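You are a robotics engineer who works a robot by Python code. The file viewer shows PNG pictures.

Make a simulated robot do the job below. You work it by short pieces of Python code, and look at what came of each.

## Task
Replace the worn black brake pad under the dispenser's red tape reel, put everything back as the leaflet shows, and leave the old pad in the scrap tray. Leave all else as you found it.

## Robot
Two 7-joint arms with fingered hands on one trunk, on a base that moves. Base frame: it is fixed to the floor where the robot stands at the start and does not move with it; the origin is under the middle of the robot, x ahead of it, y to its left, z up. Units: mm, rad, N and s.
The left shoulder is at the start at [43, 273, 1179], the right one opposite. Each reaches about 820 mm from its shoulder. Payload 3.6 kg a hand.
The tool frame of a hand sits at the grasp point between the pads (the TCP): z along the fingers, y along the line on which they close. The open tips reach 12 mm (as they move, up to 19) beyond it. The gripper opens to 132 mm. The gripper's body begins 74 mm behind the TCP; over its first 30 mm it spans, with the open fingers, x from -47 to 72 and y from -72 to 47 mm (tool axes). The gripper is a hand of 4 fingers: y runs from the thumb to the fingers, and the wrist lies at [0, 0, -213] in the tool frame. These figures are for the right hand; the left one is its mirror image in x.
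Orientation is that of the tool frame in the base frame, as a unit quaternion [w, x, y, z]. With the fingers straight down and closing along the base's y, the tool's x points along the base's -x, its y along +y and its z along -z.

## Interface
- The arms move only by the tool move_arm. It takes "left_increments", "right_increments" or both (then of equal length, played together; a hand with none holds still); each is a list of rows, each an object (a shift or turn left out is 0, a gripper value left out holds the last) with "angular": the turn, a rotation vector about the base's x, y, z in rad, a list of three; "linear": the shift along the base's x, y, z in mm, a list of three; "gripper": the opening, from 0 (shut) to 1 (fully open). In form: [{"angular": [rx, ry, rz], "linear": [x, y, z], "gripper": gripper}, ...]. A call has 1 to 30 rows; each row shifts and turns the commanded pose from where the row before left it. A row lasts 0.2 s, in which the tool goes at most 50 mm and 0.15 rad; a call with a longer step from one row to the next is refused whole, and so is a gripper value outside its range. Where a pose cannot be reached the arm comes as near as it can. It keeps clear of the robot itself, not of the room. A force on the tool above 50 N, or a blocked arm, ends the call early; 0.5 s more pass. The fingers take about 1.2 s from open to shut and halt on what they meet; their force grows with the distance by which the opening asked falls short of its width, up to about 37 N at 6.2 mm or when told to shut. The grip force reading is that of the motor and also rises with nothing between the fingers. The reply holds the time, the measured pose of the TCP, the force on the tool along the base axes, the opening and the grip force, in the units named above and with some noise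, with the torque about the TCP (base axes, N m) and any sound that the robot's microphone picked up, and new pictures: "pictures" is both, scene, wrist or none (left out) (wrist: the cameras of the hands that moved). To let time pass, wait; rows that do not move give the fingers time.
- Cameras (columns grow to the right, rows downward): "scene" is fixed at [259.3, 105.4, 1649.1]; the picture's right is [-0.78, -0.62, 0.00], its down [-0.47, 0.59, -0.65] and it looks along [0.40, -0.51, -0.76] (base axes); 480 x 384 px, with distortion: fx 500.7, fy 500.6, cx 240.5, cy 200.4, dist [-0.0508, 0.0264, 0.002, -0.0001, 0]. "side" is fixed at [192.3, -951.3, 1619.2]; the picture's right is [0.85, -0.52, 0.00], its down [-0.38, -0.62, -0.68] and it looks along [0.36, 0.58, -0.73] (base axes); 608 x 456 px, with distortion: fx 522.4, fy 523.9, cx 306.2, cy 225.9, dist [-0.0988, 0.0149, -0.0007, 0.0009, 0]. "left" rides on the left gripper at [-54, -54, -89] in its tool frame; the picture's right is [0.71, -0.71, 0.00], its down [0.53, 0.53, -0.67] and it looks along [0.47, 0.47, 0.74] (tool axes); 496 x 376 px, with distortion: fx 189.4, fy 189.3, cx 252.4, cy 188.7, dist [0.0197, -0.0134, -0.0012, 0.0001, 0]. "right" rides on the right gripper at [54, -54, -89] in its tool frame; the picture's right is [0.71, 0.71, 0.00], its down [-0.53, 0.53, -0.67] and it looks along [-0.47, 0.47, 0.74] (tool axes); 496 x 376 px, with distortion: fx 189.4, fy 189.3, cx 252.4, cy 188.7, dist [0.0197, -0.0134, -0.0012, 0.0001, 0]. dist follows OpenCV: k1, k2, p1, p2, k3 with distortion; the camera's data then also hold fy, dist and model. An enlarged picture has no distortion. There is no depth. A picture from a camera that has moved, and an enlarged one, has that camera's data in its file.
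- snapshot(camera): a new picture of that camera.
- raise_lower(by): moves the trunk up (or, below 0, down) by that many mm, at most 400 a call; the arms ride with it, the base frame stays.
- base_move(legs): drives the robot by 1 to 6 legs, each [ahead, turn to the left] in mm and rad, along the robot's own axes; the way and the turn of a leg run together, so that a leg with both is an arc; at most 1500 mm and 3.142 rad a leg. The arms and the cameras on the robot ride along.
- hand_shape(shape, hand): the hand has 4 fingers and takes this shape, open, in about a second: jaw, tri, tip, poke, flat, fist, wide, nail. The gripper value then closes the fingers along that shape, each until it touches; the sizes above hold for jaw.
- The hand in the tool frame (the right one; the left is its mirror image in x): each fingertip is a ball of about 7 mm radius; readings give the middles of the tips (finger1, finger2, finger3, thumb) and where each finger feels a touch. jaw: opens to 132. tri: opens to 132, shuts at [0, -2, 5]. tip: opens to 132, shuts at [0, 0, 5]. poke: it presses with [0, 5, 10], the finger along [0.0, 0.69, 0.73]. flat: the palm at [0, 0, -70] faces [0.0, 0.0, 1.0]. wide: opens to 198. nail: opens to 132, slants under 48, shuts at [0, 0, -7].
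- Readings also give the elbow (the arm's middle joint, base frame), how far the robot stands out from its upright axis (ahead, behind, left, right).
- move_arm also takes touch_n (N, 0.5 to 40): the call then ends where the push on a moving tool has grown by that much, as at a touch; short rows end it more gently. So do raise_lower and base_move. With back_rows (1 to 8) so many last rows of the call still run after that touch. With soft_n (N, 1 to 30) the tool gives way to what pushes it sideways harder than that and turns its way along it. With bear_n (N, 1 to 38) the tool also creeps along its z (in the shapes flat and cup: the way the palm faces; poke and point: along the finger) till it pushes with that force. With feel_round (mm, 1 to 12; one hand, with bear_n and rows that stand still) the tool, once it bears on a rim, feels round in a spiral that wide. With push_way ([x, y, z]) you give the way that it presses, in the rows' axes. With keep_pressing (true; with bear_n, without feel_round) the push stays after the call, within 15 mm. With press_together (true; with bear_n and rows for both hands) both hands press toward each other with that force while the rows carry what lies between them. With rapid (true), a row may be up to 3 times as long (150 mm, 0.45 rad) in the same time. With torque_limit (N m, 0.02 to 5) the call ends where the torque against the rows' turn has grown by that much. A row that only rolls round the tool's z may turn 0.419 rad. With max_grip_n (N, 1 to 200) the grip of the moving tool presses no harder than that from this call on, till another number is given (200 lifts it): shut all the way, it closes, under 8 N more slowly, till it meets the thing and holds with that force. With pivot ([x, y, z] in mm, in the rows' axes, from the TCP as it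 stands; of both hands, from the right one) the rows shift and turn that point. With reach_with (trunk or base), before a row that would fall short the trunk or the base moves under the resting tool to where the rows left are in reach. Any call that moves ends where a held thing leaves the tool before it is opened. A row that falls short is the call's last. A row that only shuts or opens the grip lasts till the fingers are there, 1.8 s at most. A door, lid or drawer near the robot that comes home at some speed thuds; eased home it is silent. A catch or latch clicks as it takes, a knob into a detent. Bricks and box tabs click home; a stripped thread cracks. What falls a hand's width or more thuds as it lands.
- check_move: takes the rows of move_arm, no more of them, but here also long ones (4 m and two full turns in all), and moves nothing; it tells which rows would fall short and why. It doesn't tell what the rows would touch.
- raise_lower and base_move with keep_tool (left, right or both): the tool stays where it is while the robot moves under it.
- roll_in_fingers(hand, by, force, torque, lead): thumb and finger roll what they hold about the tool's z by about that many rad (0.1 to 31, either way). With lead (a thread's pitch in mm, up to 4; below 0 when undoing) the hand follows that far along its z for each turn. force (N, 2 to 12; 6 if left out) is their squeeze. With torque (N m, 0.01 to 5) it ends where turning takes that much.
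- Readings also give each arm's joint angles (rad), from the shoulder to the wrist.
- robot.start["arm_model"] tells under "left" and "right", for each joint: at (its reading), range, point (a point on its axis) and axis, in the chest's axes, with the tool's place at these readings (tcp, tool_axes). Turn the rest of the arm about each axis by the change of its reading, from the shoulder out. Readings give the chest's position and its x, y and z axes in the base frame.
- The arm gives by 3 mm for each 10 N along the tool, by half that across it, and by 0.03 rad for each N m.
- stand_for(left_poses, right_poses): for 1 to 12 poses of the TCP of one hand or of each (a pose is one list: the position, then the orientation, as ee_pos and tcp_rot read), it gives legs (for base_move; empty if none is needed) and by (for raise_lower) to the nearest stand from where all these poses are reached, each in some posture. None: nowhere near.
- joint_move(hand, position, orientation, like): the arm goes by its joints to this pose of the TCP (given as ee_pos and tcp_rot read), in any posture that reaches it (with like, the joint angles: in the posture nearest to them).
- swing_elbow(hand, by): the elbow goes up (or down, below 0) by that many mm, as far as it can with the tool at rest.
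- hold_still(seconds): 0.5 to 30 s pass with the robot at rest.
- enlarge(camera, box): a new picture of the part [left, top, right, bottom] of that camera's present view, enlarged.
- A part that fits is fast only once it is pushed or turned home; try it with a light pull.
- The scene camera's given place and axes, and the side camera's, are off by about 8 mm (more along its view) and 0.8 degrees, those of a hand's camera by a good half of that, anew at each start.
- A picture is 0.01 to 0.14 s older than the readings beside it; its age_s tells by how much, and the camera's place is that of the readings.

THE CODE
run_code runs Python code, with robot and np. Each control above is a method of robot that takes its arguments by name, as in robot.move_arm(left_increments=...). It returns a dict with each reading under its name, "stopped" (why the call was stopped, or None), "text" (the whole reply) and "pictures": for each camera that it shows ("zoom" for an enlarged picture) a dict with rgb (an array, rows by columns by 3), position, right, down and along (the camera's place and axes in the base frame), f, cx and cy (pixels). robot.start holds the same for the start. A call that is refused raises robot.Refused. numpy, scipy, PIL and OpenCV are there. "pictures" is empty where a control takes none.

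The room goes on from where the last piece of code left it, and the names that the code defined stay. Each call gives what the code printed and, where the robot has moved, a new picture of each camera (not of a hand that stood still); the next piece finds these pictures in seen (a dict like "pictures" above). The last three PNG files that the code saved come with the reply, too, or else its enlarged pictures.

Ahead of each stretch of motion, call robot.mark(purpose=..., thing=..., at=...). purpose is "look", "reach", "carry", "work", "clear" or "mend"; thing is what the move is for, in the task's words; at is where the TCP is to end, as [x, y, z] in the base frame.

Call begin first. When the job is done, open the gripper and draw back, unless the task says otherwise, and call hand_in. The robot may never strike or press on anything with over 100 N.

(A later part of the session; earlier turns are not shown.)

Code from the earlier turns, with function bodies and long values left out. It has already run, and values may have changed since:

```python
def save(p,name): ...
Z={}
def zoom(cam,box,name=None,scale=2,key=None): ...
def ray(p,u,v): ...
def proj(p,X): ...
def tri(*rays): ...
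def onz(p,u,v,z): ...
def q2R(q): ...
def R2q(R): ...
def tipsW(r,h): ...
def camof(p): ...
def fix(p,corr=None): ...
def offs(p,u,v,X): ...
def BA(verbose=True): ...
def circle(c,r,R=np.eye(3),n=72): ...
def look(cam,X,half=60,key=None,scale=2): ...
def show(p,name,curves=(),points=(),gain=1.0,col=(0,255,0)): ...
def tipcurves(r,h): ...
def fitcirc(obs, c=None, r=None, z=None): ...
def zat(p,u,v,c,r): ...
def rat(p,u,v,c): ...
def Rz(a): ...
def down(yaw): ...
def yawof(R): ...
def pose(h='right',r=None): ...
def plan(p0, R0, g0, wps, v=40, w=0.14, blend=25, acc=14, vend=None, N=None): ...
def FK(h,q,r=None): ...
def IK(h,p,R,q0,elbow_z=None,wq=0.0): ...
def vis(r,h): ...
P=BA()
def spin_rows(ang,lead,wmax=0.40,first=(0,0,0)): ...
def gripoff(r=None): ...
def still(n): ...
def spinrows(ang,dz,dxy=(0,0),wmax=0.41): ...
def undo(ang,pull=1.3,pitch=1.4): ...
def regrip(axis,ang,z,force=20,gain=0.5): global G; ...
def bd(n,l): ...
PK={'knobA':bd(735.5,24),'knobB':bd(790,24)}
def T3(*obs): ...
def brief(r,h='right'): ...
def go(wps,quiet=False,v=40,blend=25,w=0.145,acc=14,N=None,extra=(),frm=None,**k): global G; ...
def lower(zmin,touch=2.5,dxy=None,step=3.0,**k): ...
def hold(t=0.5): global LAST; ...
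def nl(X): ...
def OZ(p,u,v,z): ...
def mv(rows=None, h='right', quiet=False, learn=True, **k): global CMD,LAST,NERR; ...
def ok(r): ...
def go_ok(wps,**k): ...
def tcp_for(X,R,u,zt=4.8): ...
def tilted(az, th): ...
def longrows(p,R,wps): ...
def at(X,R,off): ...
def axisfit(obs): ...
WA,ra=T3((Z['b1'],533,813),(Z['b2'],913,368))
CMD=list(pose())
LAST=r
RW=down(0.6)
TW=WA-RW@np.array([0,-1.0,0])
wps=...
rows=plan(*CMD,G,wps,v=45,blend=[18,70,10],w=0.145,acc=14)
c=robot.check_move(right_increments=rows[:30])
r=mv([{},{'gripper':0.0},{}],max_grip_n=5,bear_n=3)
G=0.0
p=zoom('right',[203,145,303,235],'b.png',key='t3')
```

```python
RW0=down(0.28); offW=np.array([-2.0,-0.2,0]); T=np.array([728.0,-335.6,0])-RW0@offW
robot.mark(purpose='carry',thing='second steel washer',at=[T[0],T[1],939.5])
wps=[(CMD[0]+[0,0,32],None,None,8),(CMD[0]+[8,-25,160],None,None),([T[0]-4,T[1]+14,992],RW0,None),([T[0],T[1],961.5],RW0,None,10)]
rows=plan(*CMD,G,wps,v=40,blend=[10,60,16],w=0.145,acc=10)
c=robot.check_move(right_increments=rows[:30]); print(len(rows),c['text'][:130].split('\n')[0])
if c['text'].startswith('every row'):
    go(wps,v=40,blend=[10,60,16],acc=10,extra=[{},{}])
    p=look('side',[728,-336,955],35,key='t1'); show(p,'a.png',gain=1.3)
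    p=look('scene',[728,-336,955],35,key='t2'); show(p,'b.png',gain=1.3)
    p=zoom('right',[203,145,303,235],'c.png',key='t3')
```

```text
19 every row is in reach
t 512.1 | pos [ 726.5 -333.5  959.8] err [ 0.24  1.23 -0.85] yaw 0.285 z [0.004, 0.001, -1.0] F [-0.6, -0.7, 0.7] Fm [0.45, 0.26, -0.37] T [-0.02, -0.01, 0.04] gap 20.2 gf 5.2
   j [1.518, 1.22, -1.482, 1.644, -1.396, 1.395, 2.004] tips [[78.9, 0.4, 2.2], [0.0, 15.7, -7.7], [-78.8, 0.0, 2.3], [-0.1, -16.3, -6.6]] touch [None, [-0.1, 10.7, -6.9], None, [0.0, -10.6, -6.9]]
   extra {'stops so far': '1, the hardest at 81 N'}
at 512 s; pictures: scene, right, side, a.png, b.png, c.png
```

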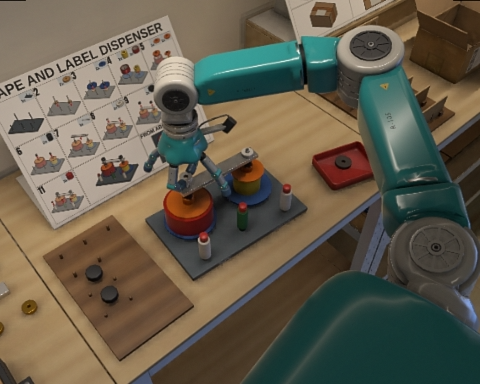

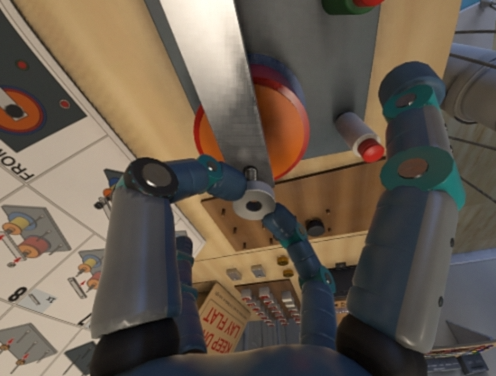

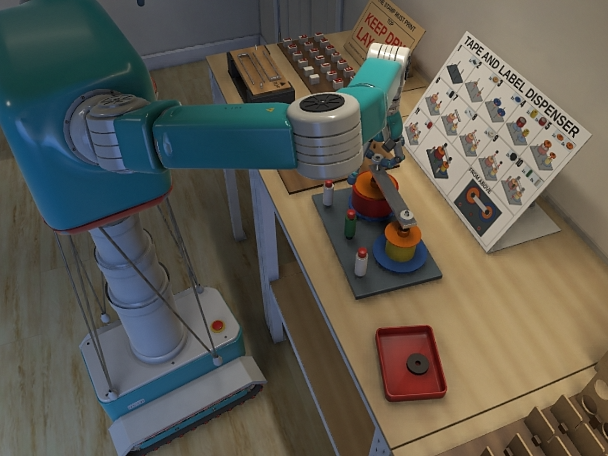

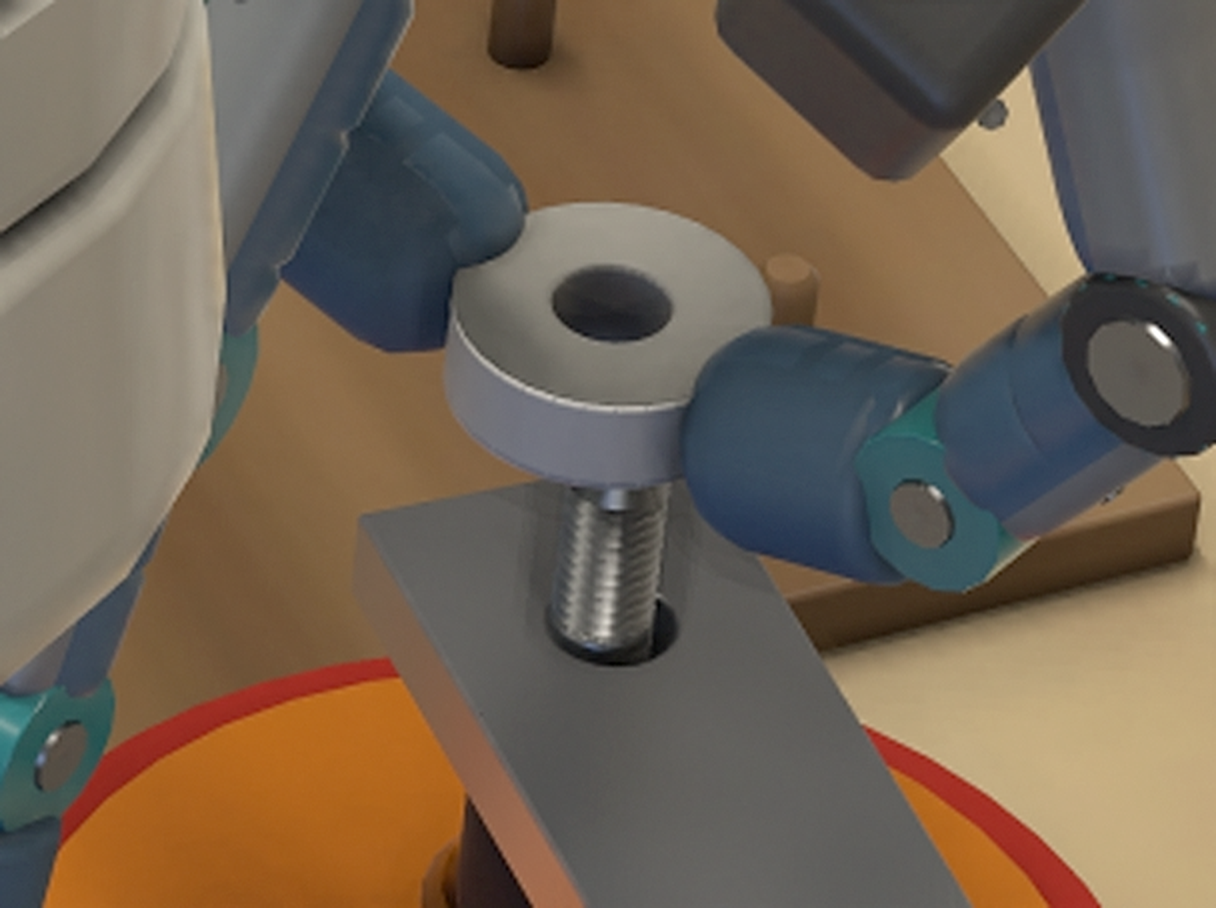

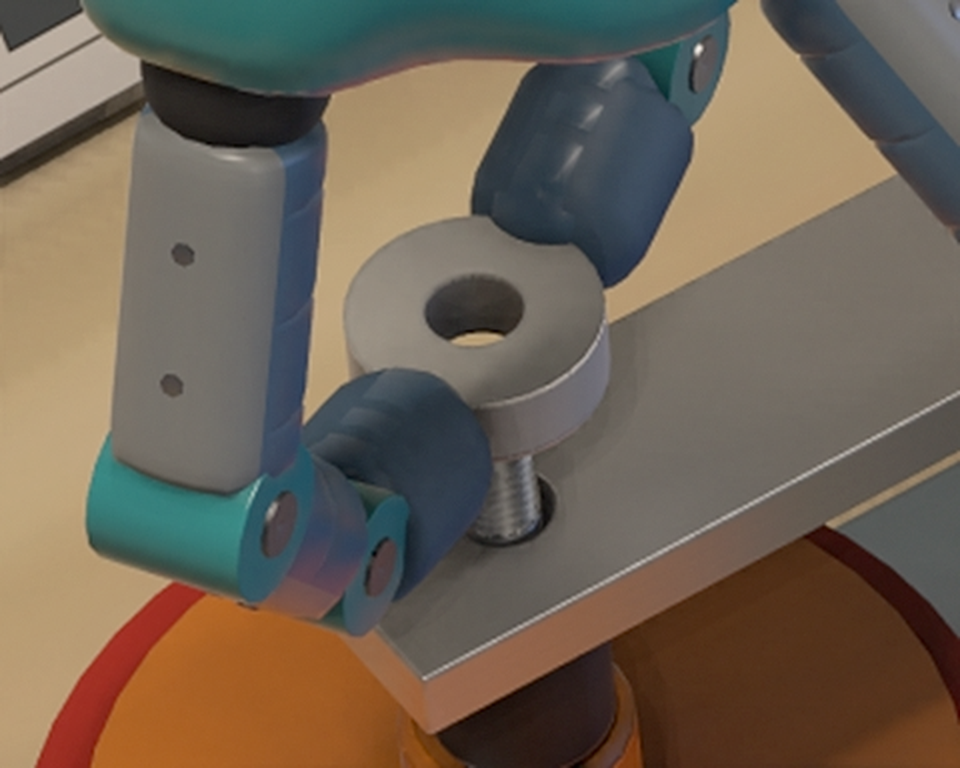

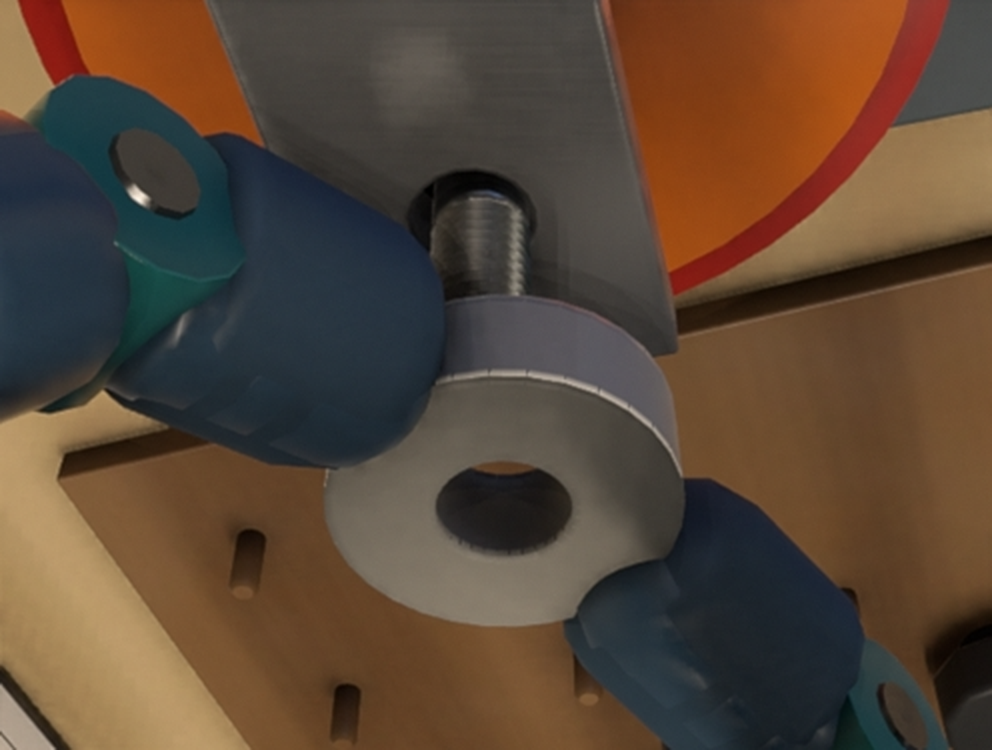

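```python
ax,res=axisfit([(Z['t1'],619,495),(Z['t1'],604,620),(Z['t2'],500,520)]); print(ax,res)
H,res=T3((Z['t1'],612,303),(Z['t2'],475,310)); print(H,res)
ax=0.5*(ax+np.array([728.55,-335.8])); d=ax-H[:2]
print('vision says',d,'| CMD says',(T-CMD[0])[:2], 'pose says',(T-pose()[0])[:2])
dz=H[2]-8-938.7-1.0; print(dz)
if np.linalg.norm(d)<3.5:
    rows=[{'linear':[d[0],d[1],-0.5]},{'linear':[0,0,-1.5]}]+[{'linear':[0,0,-(dz-2)/9]}]*9
    r=mv(rows,touch_n=2.0)
    p=look('side',[728,-336,950],35,key='t1'); show(p,'a.png',gain=1.3)
    p=look('scene',[728,-336,950],35,key='t2'); show(p,'b.png',gain=1.3)
    p=look('scene',[752,-118,840],55,key='k2s'); show(p,'c.png',gain=1.6)
```

```text
[ 728.68 -335.99] [-0.02  0.02 -0.  ]
[ 727.01 -334.14  969.2 ] [0.2, 0.2]
vision says [ 1.61 -1.76] | CMD says [-0.24 -1.23] pose says [-0.48 -2.46]
21.49718702485552
t 514.0 | pos [ 727.9 -335.8  950.3] err [0. 0. 0.] yaw 0.285 z [0.004, 0.001, -1.0] F [-1.4, 0.4, -0.3] Fm None T [0.0, -0.01, -0.02] gap 20.1 gf 5.2
   j [1.499, 1.213, -1.487, 1.632, -1.407, 1.379, 1.995] tips [[78.9, 0.4, 2.2], [-0.3, 15.9, -6.2], [-78.8, 0.0, 2.3], [-0.1, -16.3, -6.6]] touch [None, [-1.6, 10.9, -6.3], None, [0.2, -11.1, -7.3]]
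   STOP stopped in row 7 (right hand): the force on the tool changed by as much as was asked; the commanded pose now lies on the row's line, as far along as the tool got
   extra {'stops so far': '1, the hardest at 81 N'}
at 514 s; pictures: scene, right, side, a.png, b.png, c.png
```

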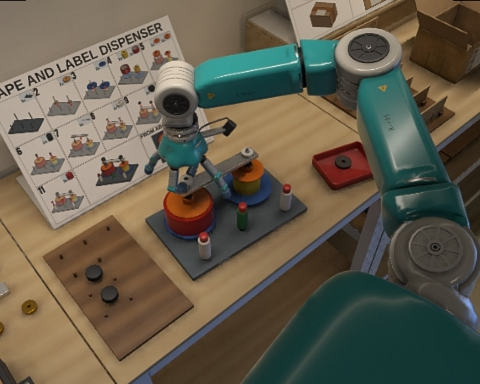

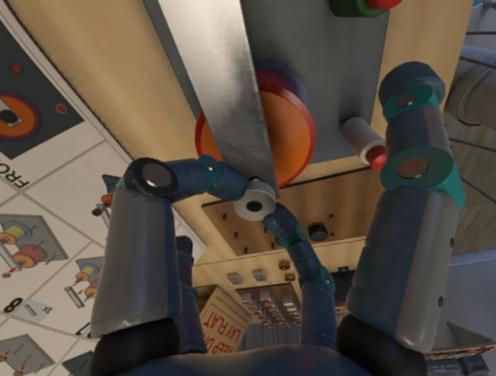

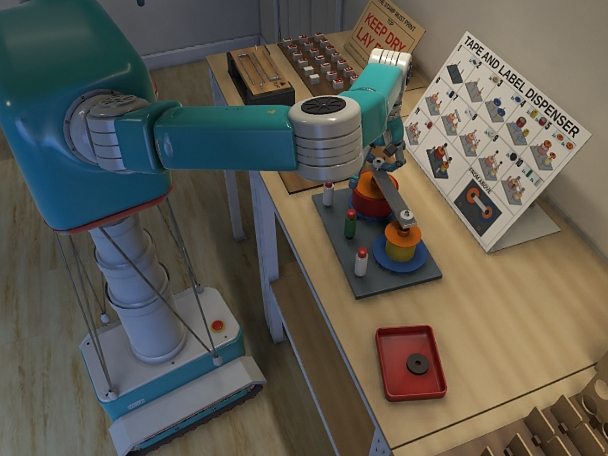

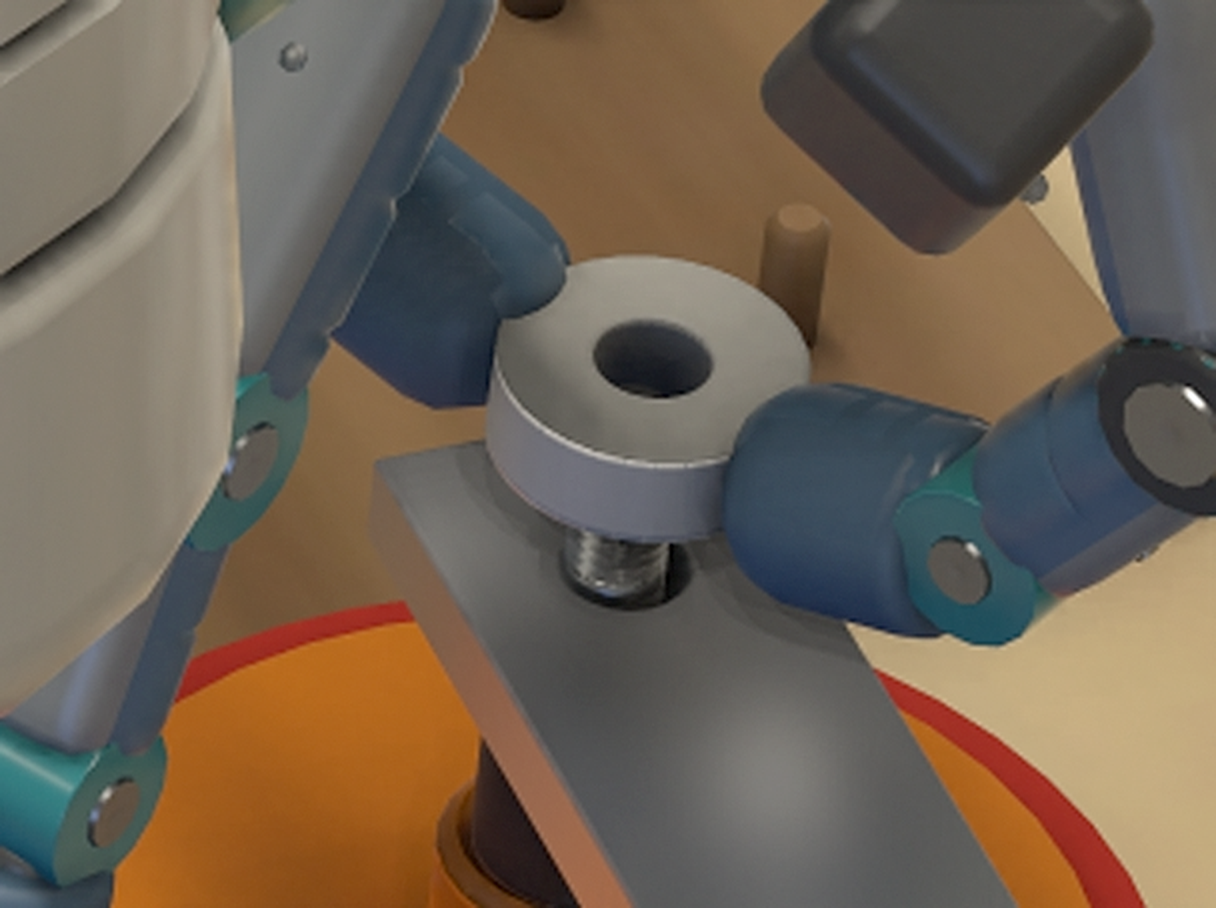

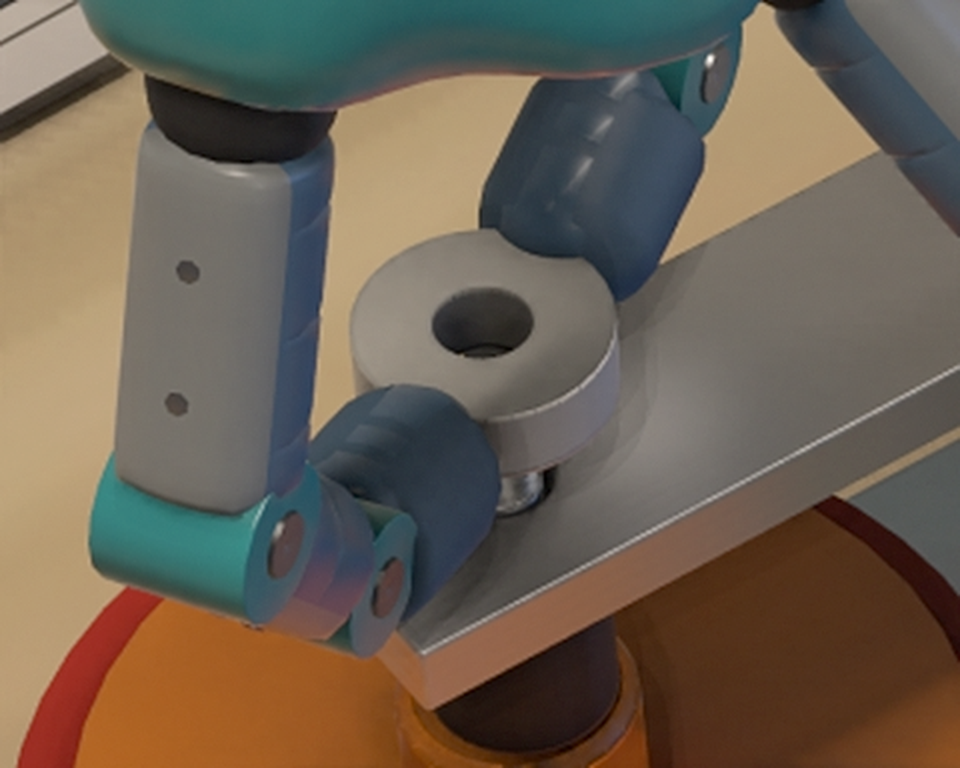

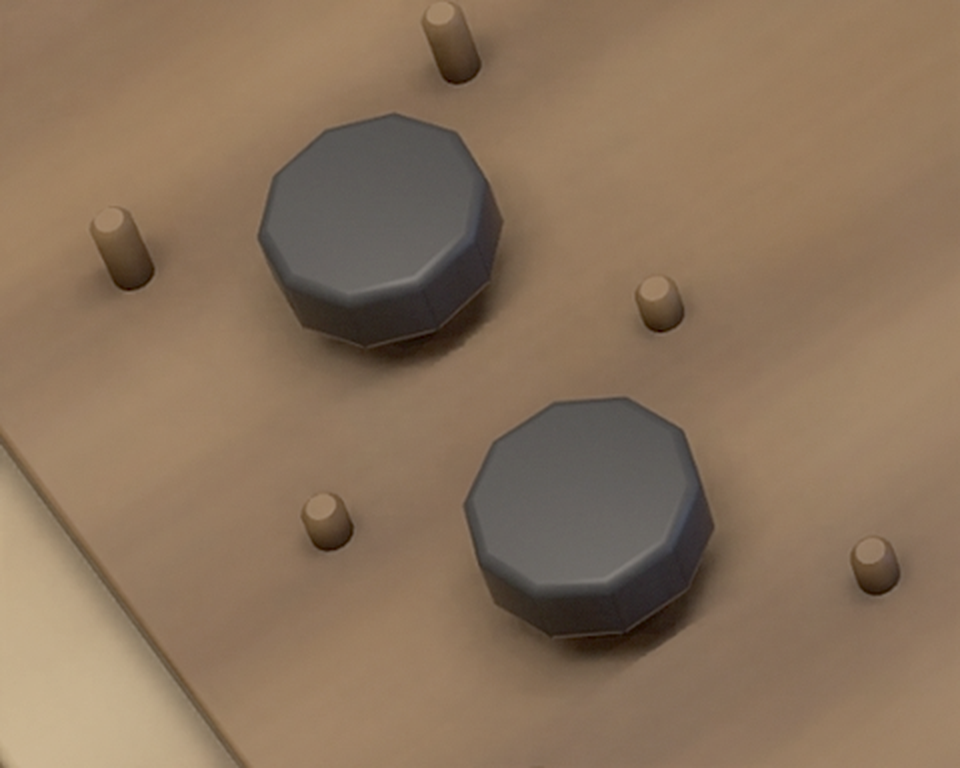

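```python
H,res=T3((Z['t1'],653,358),(Z['t2'],483,322)); print(H,res)
d=ax-H[:2]; dz=H[2]-8-938.7-0.8; print(d,dz)
if np.linalg.norm(d)<2:
    rows=[{'linear':[d[0],d[1],0]}]+[{'linear':[0,0,-dz/7]}]*7
    r=mv(rows,touch_n=2.5)
    p=look('side',[728,-336,950],35,key='t1'); show(p,'a.png',gain=1.3)
    p=look('scene',[728,-336,950],35,key='t2'); show(p,'b.png',gain=1.3)
```

```text
[ 729.16 -336.56  959.69] [0.1, 0.1]
[-0.54  0.66] 12.186918658256058
t 516.0 | pos [ 725.3 -335.8  938.8] err [-1.03 -0.33  0.34] yaw 0.285 z [0.004, 0.001, -1.0] F [0.7, 2.0, 0.4] Fm None T [-0.02, 0.01, 0.01] gap 20.1 gf 4.2
   j [1.48, 1.211, -1.492, 1.639, -1.421, 1.356, 2.0] tips [[78.9, 0.4, 2.2], [-0.3, 15.9, -6.2], [-78.8, 0.0, 2.3], [-0.1, -16.3, -6.6]] touch [None, [0.5, 11.0, -7.3], None, [-0.2, -11.3, -7.0]]
   extra {'stops so far': '1, the hardest at 81 N'}
at 516 s; pictures: scene, right, side, a.png, b.png
```

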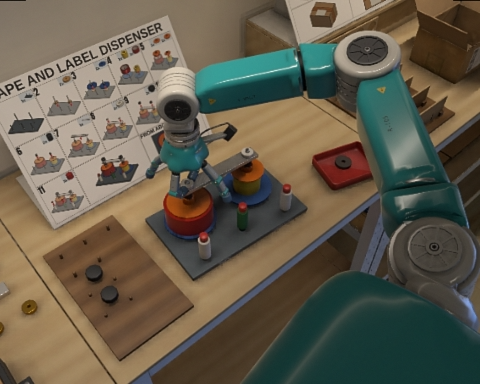

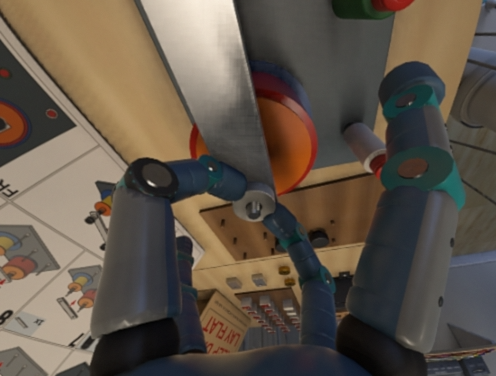

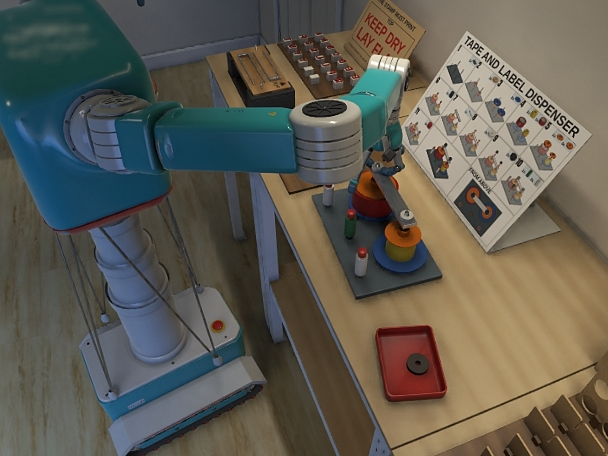

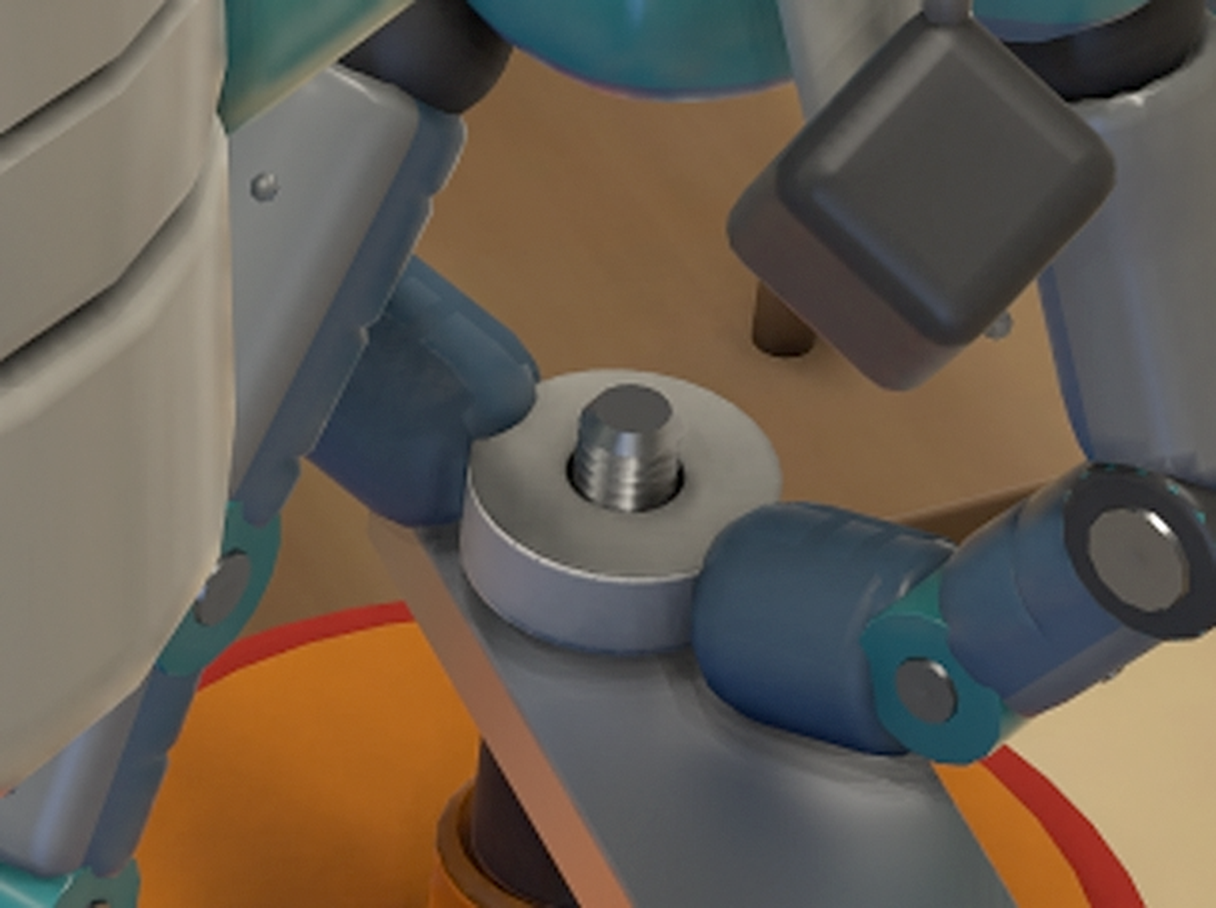

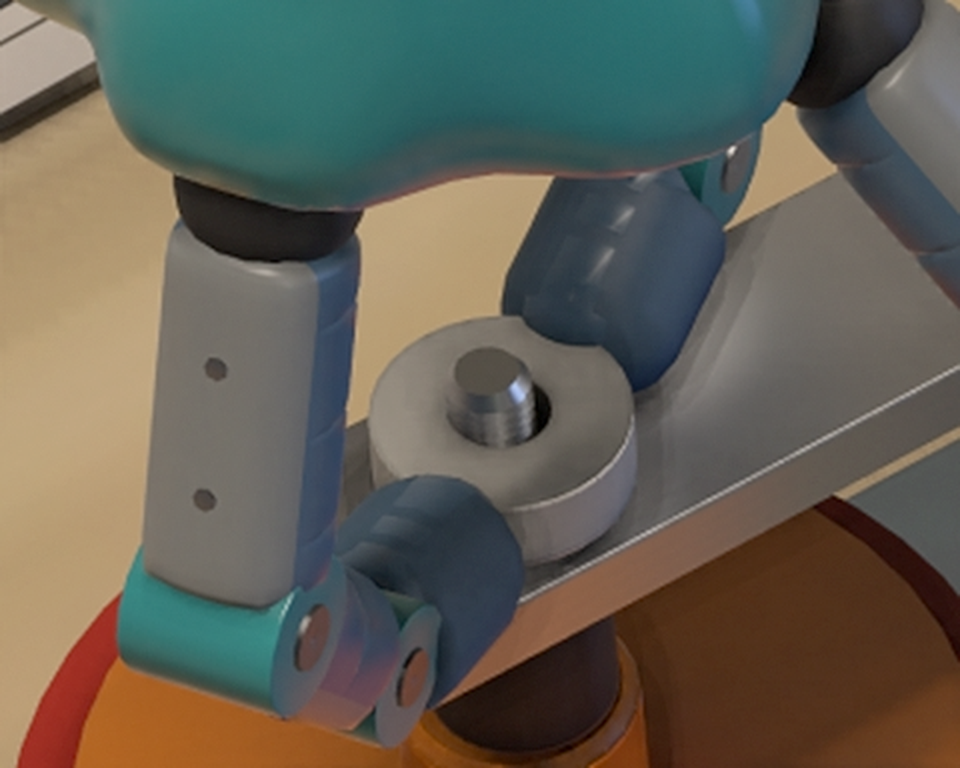

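```python
robot.mark(purpose='clear',thing='second steel washer',at=[726,-335,985])
r=mv([{'gripper':34/132}]); G=34/132
KA=OZ(Z['k2s'],584,494,848.3); KB=OZ(Z['k2s'],376,208,848.3); print(KA,KB,PK['knobA_at'],PK['knobB_at'])
RK=down(2.953)
robot.mark(purpose='reach',thing='black knob',at=[KA[0],KA[1],846.5])
wps=[([726,-334,990],down(0.5),None,25),([KA[0],KA[1]-70,975],down(2.1),60/132),([KA[0],KA[1],905],RK,90/132)]
rows=plan(*CMD,G,wps,v=45,blend=[15,60],w=0.148,acc=14)
c=robot.check_move(right_increments=rows[:30]); print(len(rows),c['text'][:130].split('\n')[0])
print(max(np.linalg.norm(x['angular']) for x in rows))
P_=np.cumsum([x['linear'] for x in rows],0)+CMD[0]; A_=np.cumsum([x['angular'][2] for x in rows])+0.285
print(np.c_[P_,A_].round(2)[:8])
```

```text
t 517.5 | pos [ 725.2 -335.8  938.7] err [-1.13 -0.33  0.24] yaw 0.285 z [0.004, 0.001, -1.0] F [-0.2, -0.1, 0.4] Fm [0.03, 0.41, 0.19] T [-0.03, -0.03, -0.01] gap 33.7 gf 0.1
   j [1.48, 1.211, -1.492, 1.641, -1.422, 1.356, 2.002] tips [[96.5, -0.5, -8.9], [-0.5, 23.7, -6.8], [-95.1, 0.0, -9.0], [0.0, -23.3, -6.9]] touch None
   extra {'stops so far': '1, the hardest at 81 N'}
[ 725.01 -112.56  848.3 ] [ 781.82 -125.41  848.3 ] [ 723.81 -112.36  848.5 ] [ 782.37 -124.42  847.81]
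21 every row is in reach
0.14644441013597445
[[ 726.25 -335.14  950.15    0.33]
 [ 726.11 -334.47  973.49    0.43]
 [ 725.97 -328.05  987.35    0.54]
 [ 725.9  -318.31  988.45    0.67]
 [ 725.81 -304.45  987.07    0.81]
 [ 725.72 -290.59  985.7     0.96]
 [ 725.63 -276.73  984.33    1.11]
 [ 725.54 -262.87  982.95    1.25]]
at 517 s; pictures: scene, right, side
```

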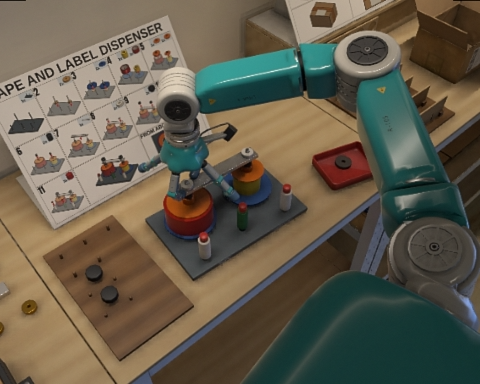

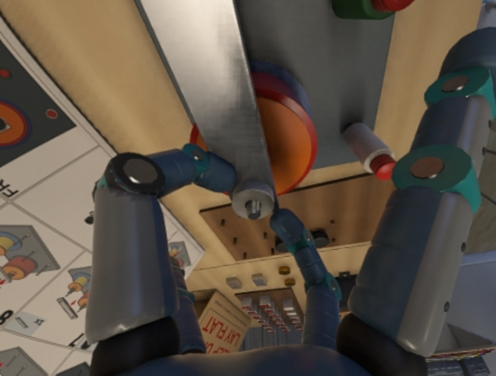

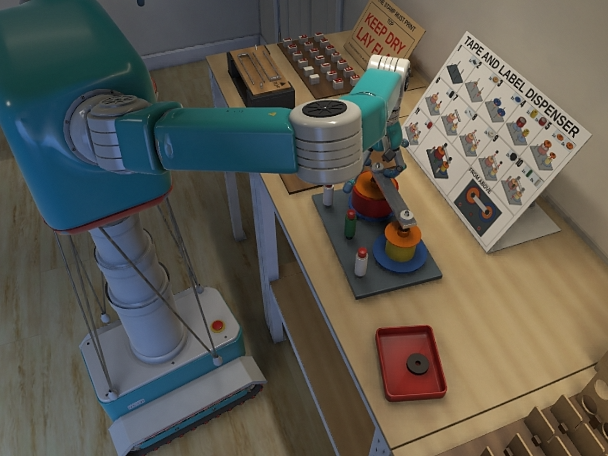

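```python
print(P['leafBR'],P['leafTR'])
go_ok(wps,v=45,blend=[15,60],w=0.148)
r=robot.hand_shape(shape='jaw',hand='right'); LAST=r; G=1.0; brief(r)
if not r['stopped']:
    go([([KA[0],KA[1],880],RK,50/132,6),([KA[0],KA[1],864],RK,46/132,8)],blend=3,extra=[{}])
    tw=tipsW(LAST,'right')
    p=look('scene',[725,-112,850],50,key='w2'); show(p,'a.png',gain=1.5,points=list(tw))
    p=zoom('right',[203,135,303,225],'b.png',key='t3')
```

```text
[ 857.52 -559.47  823.38] [ 997.37 -592.96 1084.7 ]
t 522.2 | pos [ 724.8 -113.5  906.7] err [-0.14 -0.63  1.13] yaw 2.953 z [0.0, 0.002, -1.0] F [0.8, 0.0, -0.6] Fm None T [-0.01, 0.01, -0.02] gap 89.4 gf 0.1
   j [1.494, 0.654, -1.41, 1.497, -1.552, 1.414, -0.244] tips [[90.3, 0.7, -3.6], [-0.3, 50.9, 4.2], [-94.6, 0.2, -8.5], [0.0, -51.2, 5.1]] touch None
   extra {'stops so far': '1, the hardest at 81 N'}
t 523.1 | pos [ 724.9 -114.   906.4] err [-0.04 -1.13  0.83] yaw 2.951 z [0.0, 0.002, -1.0] F [-0.4, -0.3, 0.1] Fm None T [0.03, -0.03, 0.0] gap 131.7 gf 0.1
   j [1.492, 0.656, -1.41, 1.499, -1.553, 1.412, -0.244] tips [[69.5, -0.4, 7.5], [0.2, 72.4, 5.0], [-70.3, 0.2, 7.8], [-0.1, -73.4, 6.1]] touch None
   extra {'stops so far': '1, the hardest at 81 N'}
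t 525.2 | pos [ 722.9 -113.3  865. ] err [-1.59 -0.55  0.75] yaw 2.951 z [0.0, 0.002, -1.0] F [-0.3, 0.4, -0.3] Fm None T [0.04, 0.01, 0.04] gap 50.5 gf 5.2
   j [1.431, 0.623, -1.445, 1.471, -1.609, 1.353, -0.248] tips [[29.0, -0.2, 5.4], [-0.1, 28.5, 4.8], [-28.4, 0.0, 4.7], [0.6, -31.7, 3.7]] touch None
   extra {'stops so far': '1, the hardest at 81 N'}
at 525 s; pictures: scene, right, side, a.png, b.png
```

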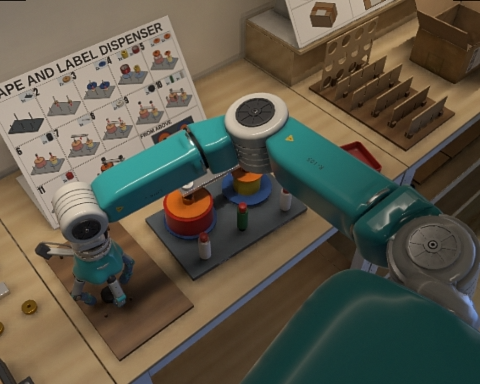

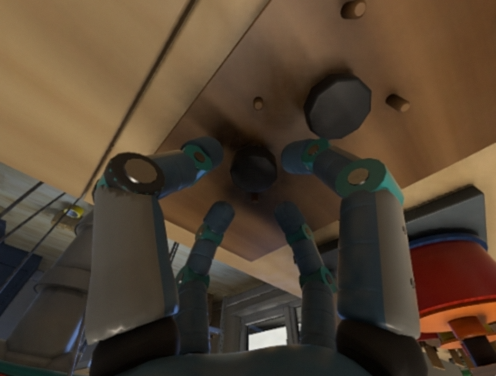

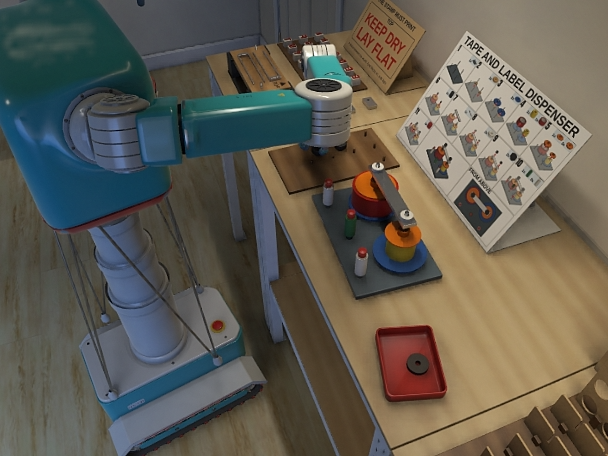

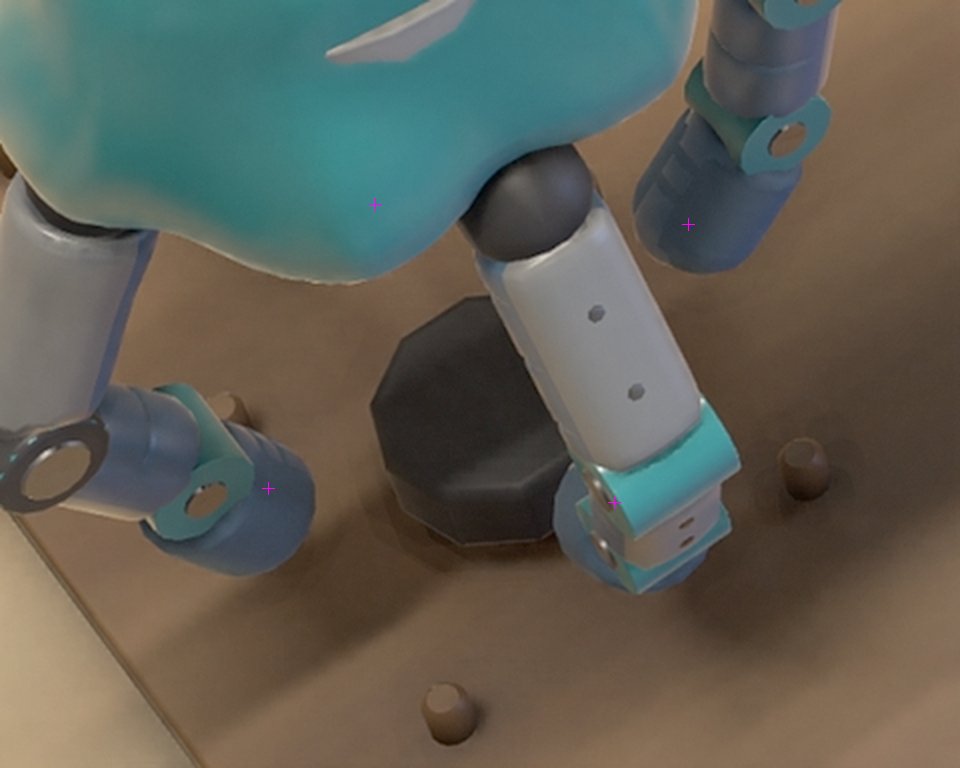

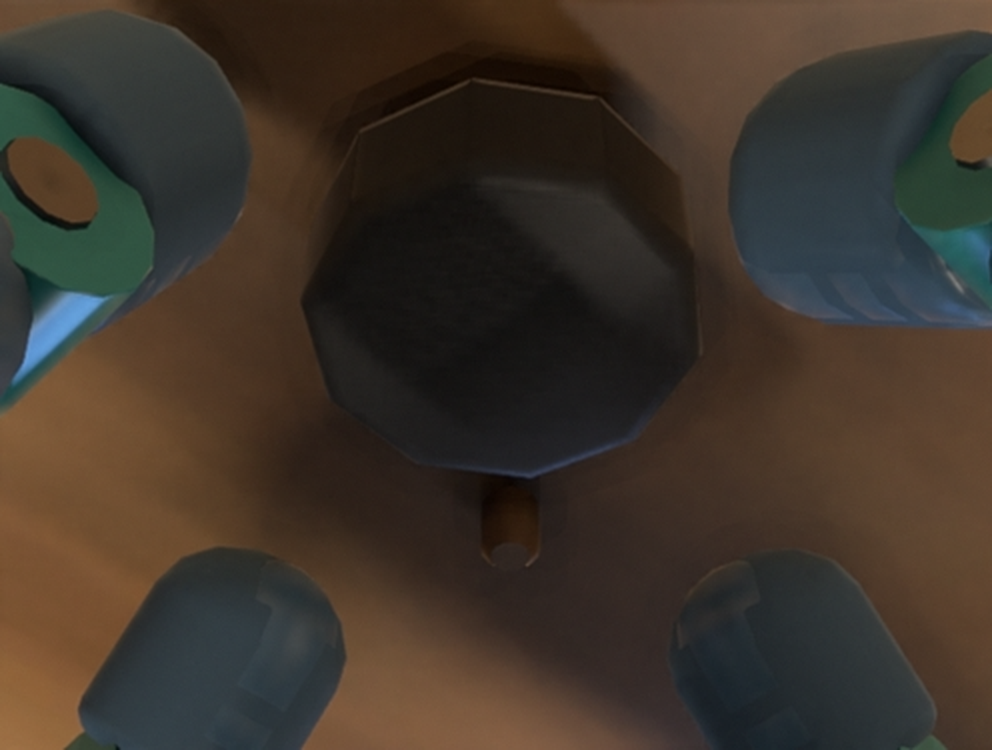

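```python
rows=[{'linear':[0.7,0.35,-3],'gripper':40/132},{'linear':[0.5,0.25,-3]}]+[{'linear':[0,0,-3]}]*4
r=mv(rows,touch_n=2.5); G=40/132
if not r['stopped']:
    r=mv([{'gripper':0.0},{}],max_grip_n=16); G=0.0
    print(gripoff())
p=look('scene',[725,-112,850],50,key='w2'); show(p,'a.png',gain=1.5)
p=zoom('right',[203,145,303,235],'b.png',key='t3')
```

```text
t 527.2 | pos [ 725.5 -113.1  845.3] err [0. 0. 0.] yaw 2.951 z [0.002, 0.002, -1.0] F [-0.1, 0.1, 2.4] Fm None T [0.0, -0.08, 0.05] gap 39.7 gf 0.0
   j [1.407, 0.6, -1.461, 1.442, -1.632, 1.326, -0.255] tips [[27.5, -0.3, 5.6], [0.2, 27.5, 5.7], [-27.9, -0.2, 5.0], [0.1, -26.8, 5.2]] touch [[42.6, 0.8, -0.2], None, None, None]
   STOP stopped in row 6 (right hand): the force on the tool changed by as much as was asked; the commanded pose now lies on the row's line, as far along as the tool got
   extra {'stops so far': '1, the hardest at 81 N'}
at 527 s; pictures: scene, right, side, a.png, b.png
```

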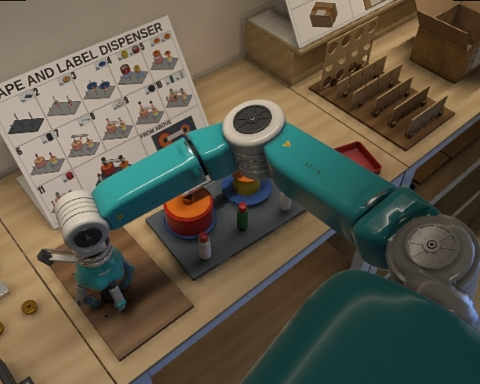

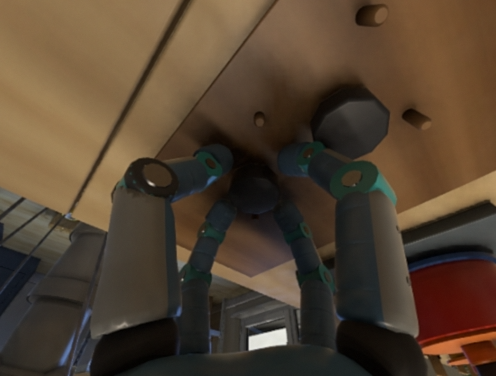

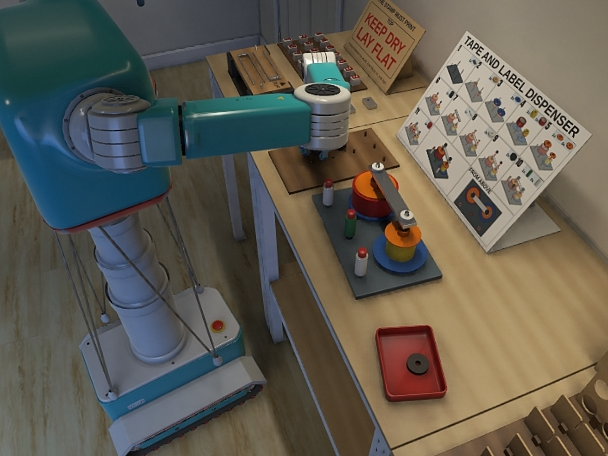

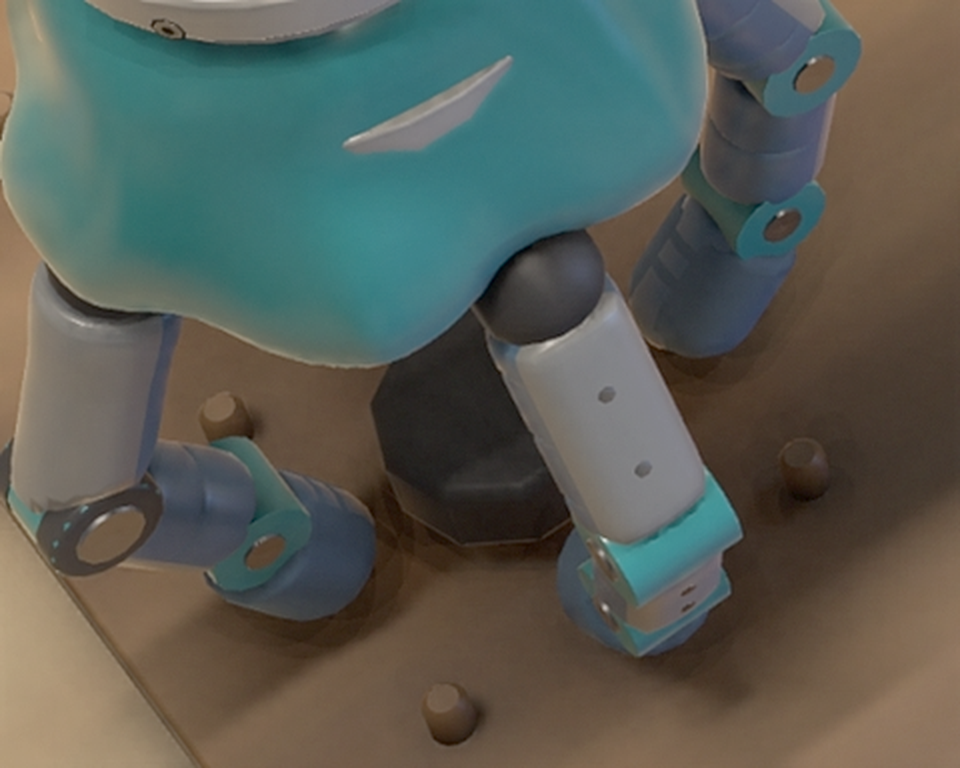

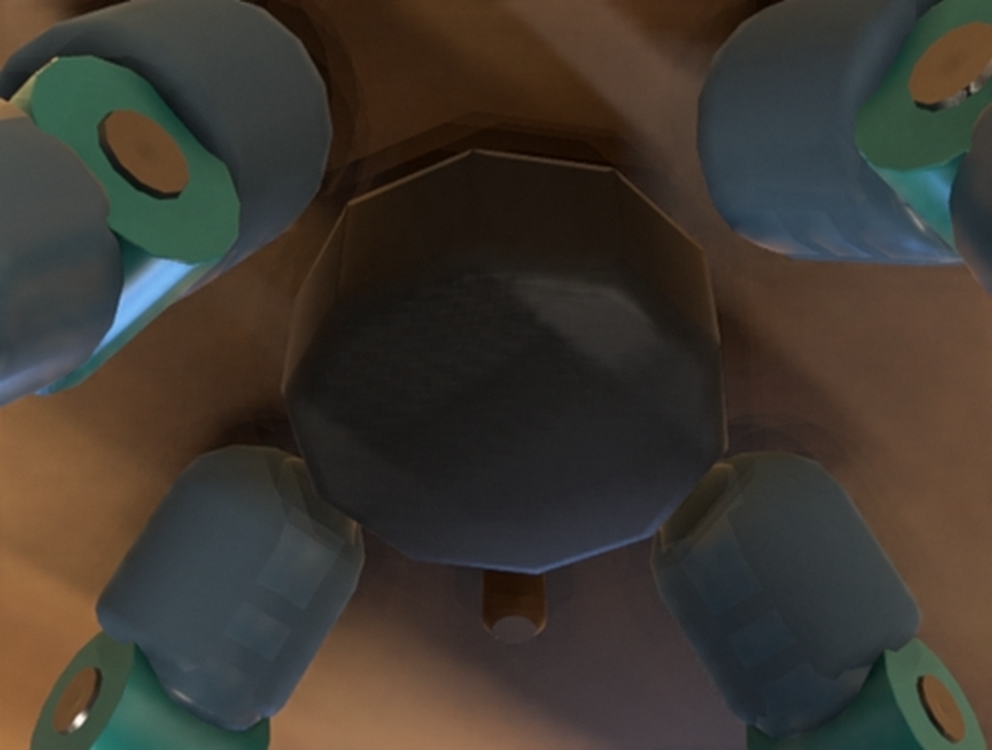

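```python
r=mv([{'linear':[-0.4,0.2,1.5]},{'gripper':0.0},{}],max_grip_n=18); G=0.0
print(gripoff())
p=zoom('right',[203,145,303,235],'b.png',key='t3')
p=look('side',[750,-118,845],55,key='w1'); show(p,'a.png',gain=1.5)
```

```text
t 528.7 | pos [ 724.5 -112.6  846.4] err [-0.3   0.15 -0.2 ] yaw 2.951 z [0.0, -0.0, -1.0] F [-0.4, 0.0, 0.4] Fm [-0.11, 0.17, 0.53] T [-0.01, 0.0, 0.0] gap 25.6 gf 18.0
   j [1.408, 0.602, -1.459, 1.443, -1.63, 1.328, -0.255] tips [[20.8, -0.3, 5.0], [-0.4, 20.3, 5.6], [-19.5, 0.1, 5.3], [0.3, -18.8, 4.2]] touch [[15.5, 0.5, 5.0], [0.9, 16.4, 5.1], [-15.5, 1.0, 5.3], [0.9, -14.0, 5.1]]
   extra {'stops so far': '1, the hardest at 81 N'}
[0.65 0.75 0.  ]
at 529 s; pictures: scene, right, side, b.png, a.png
```

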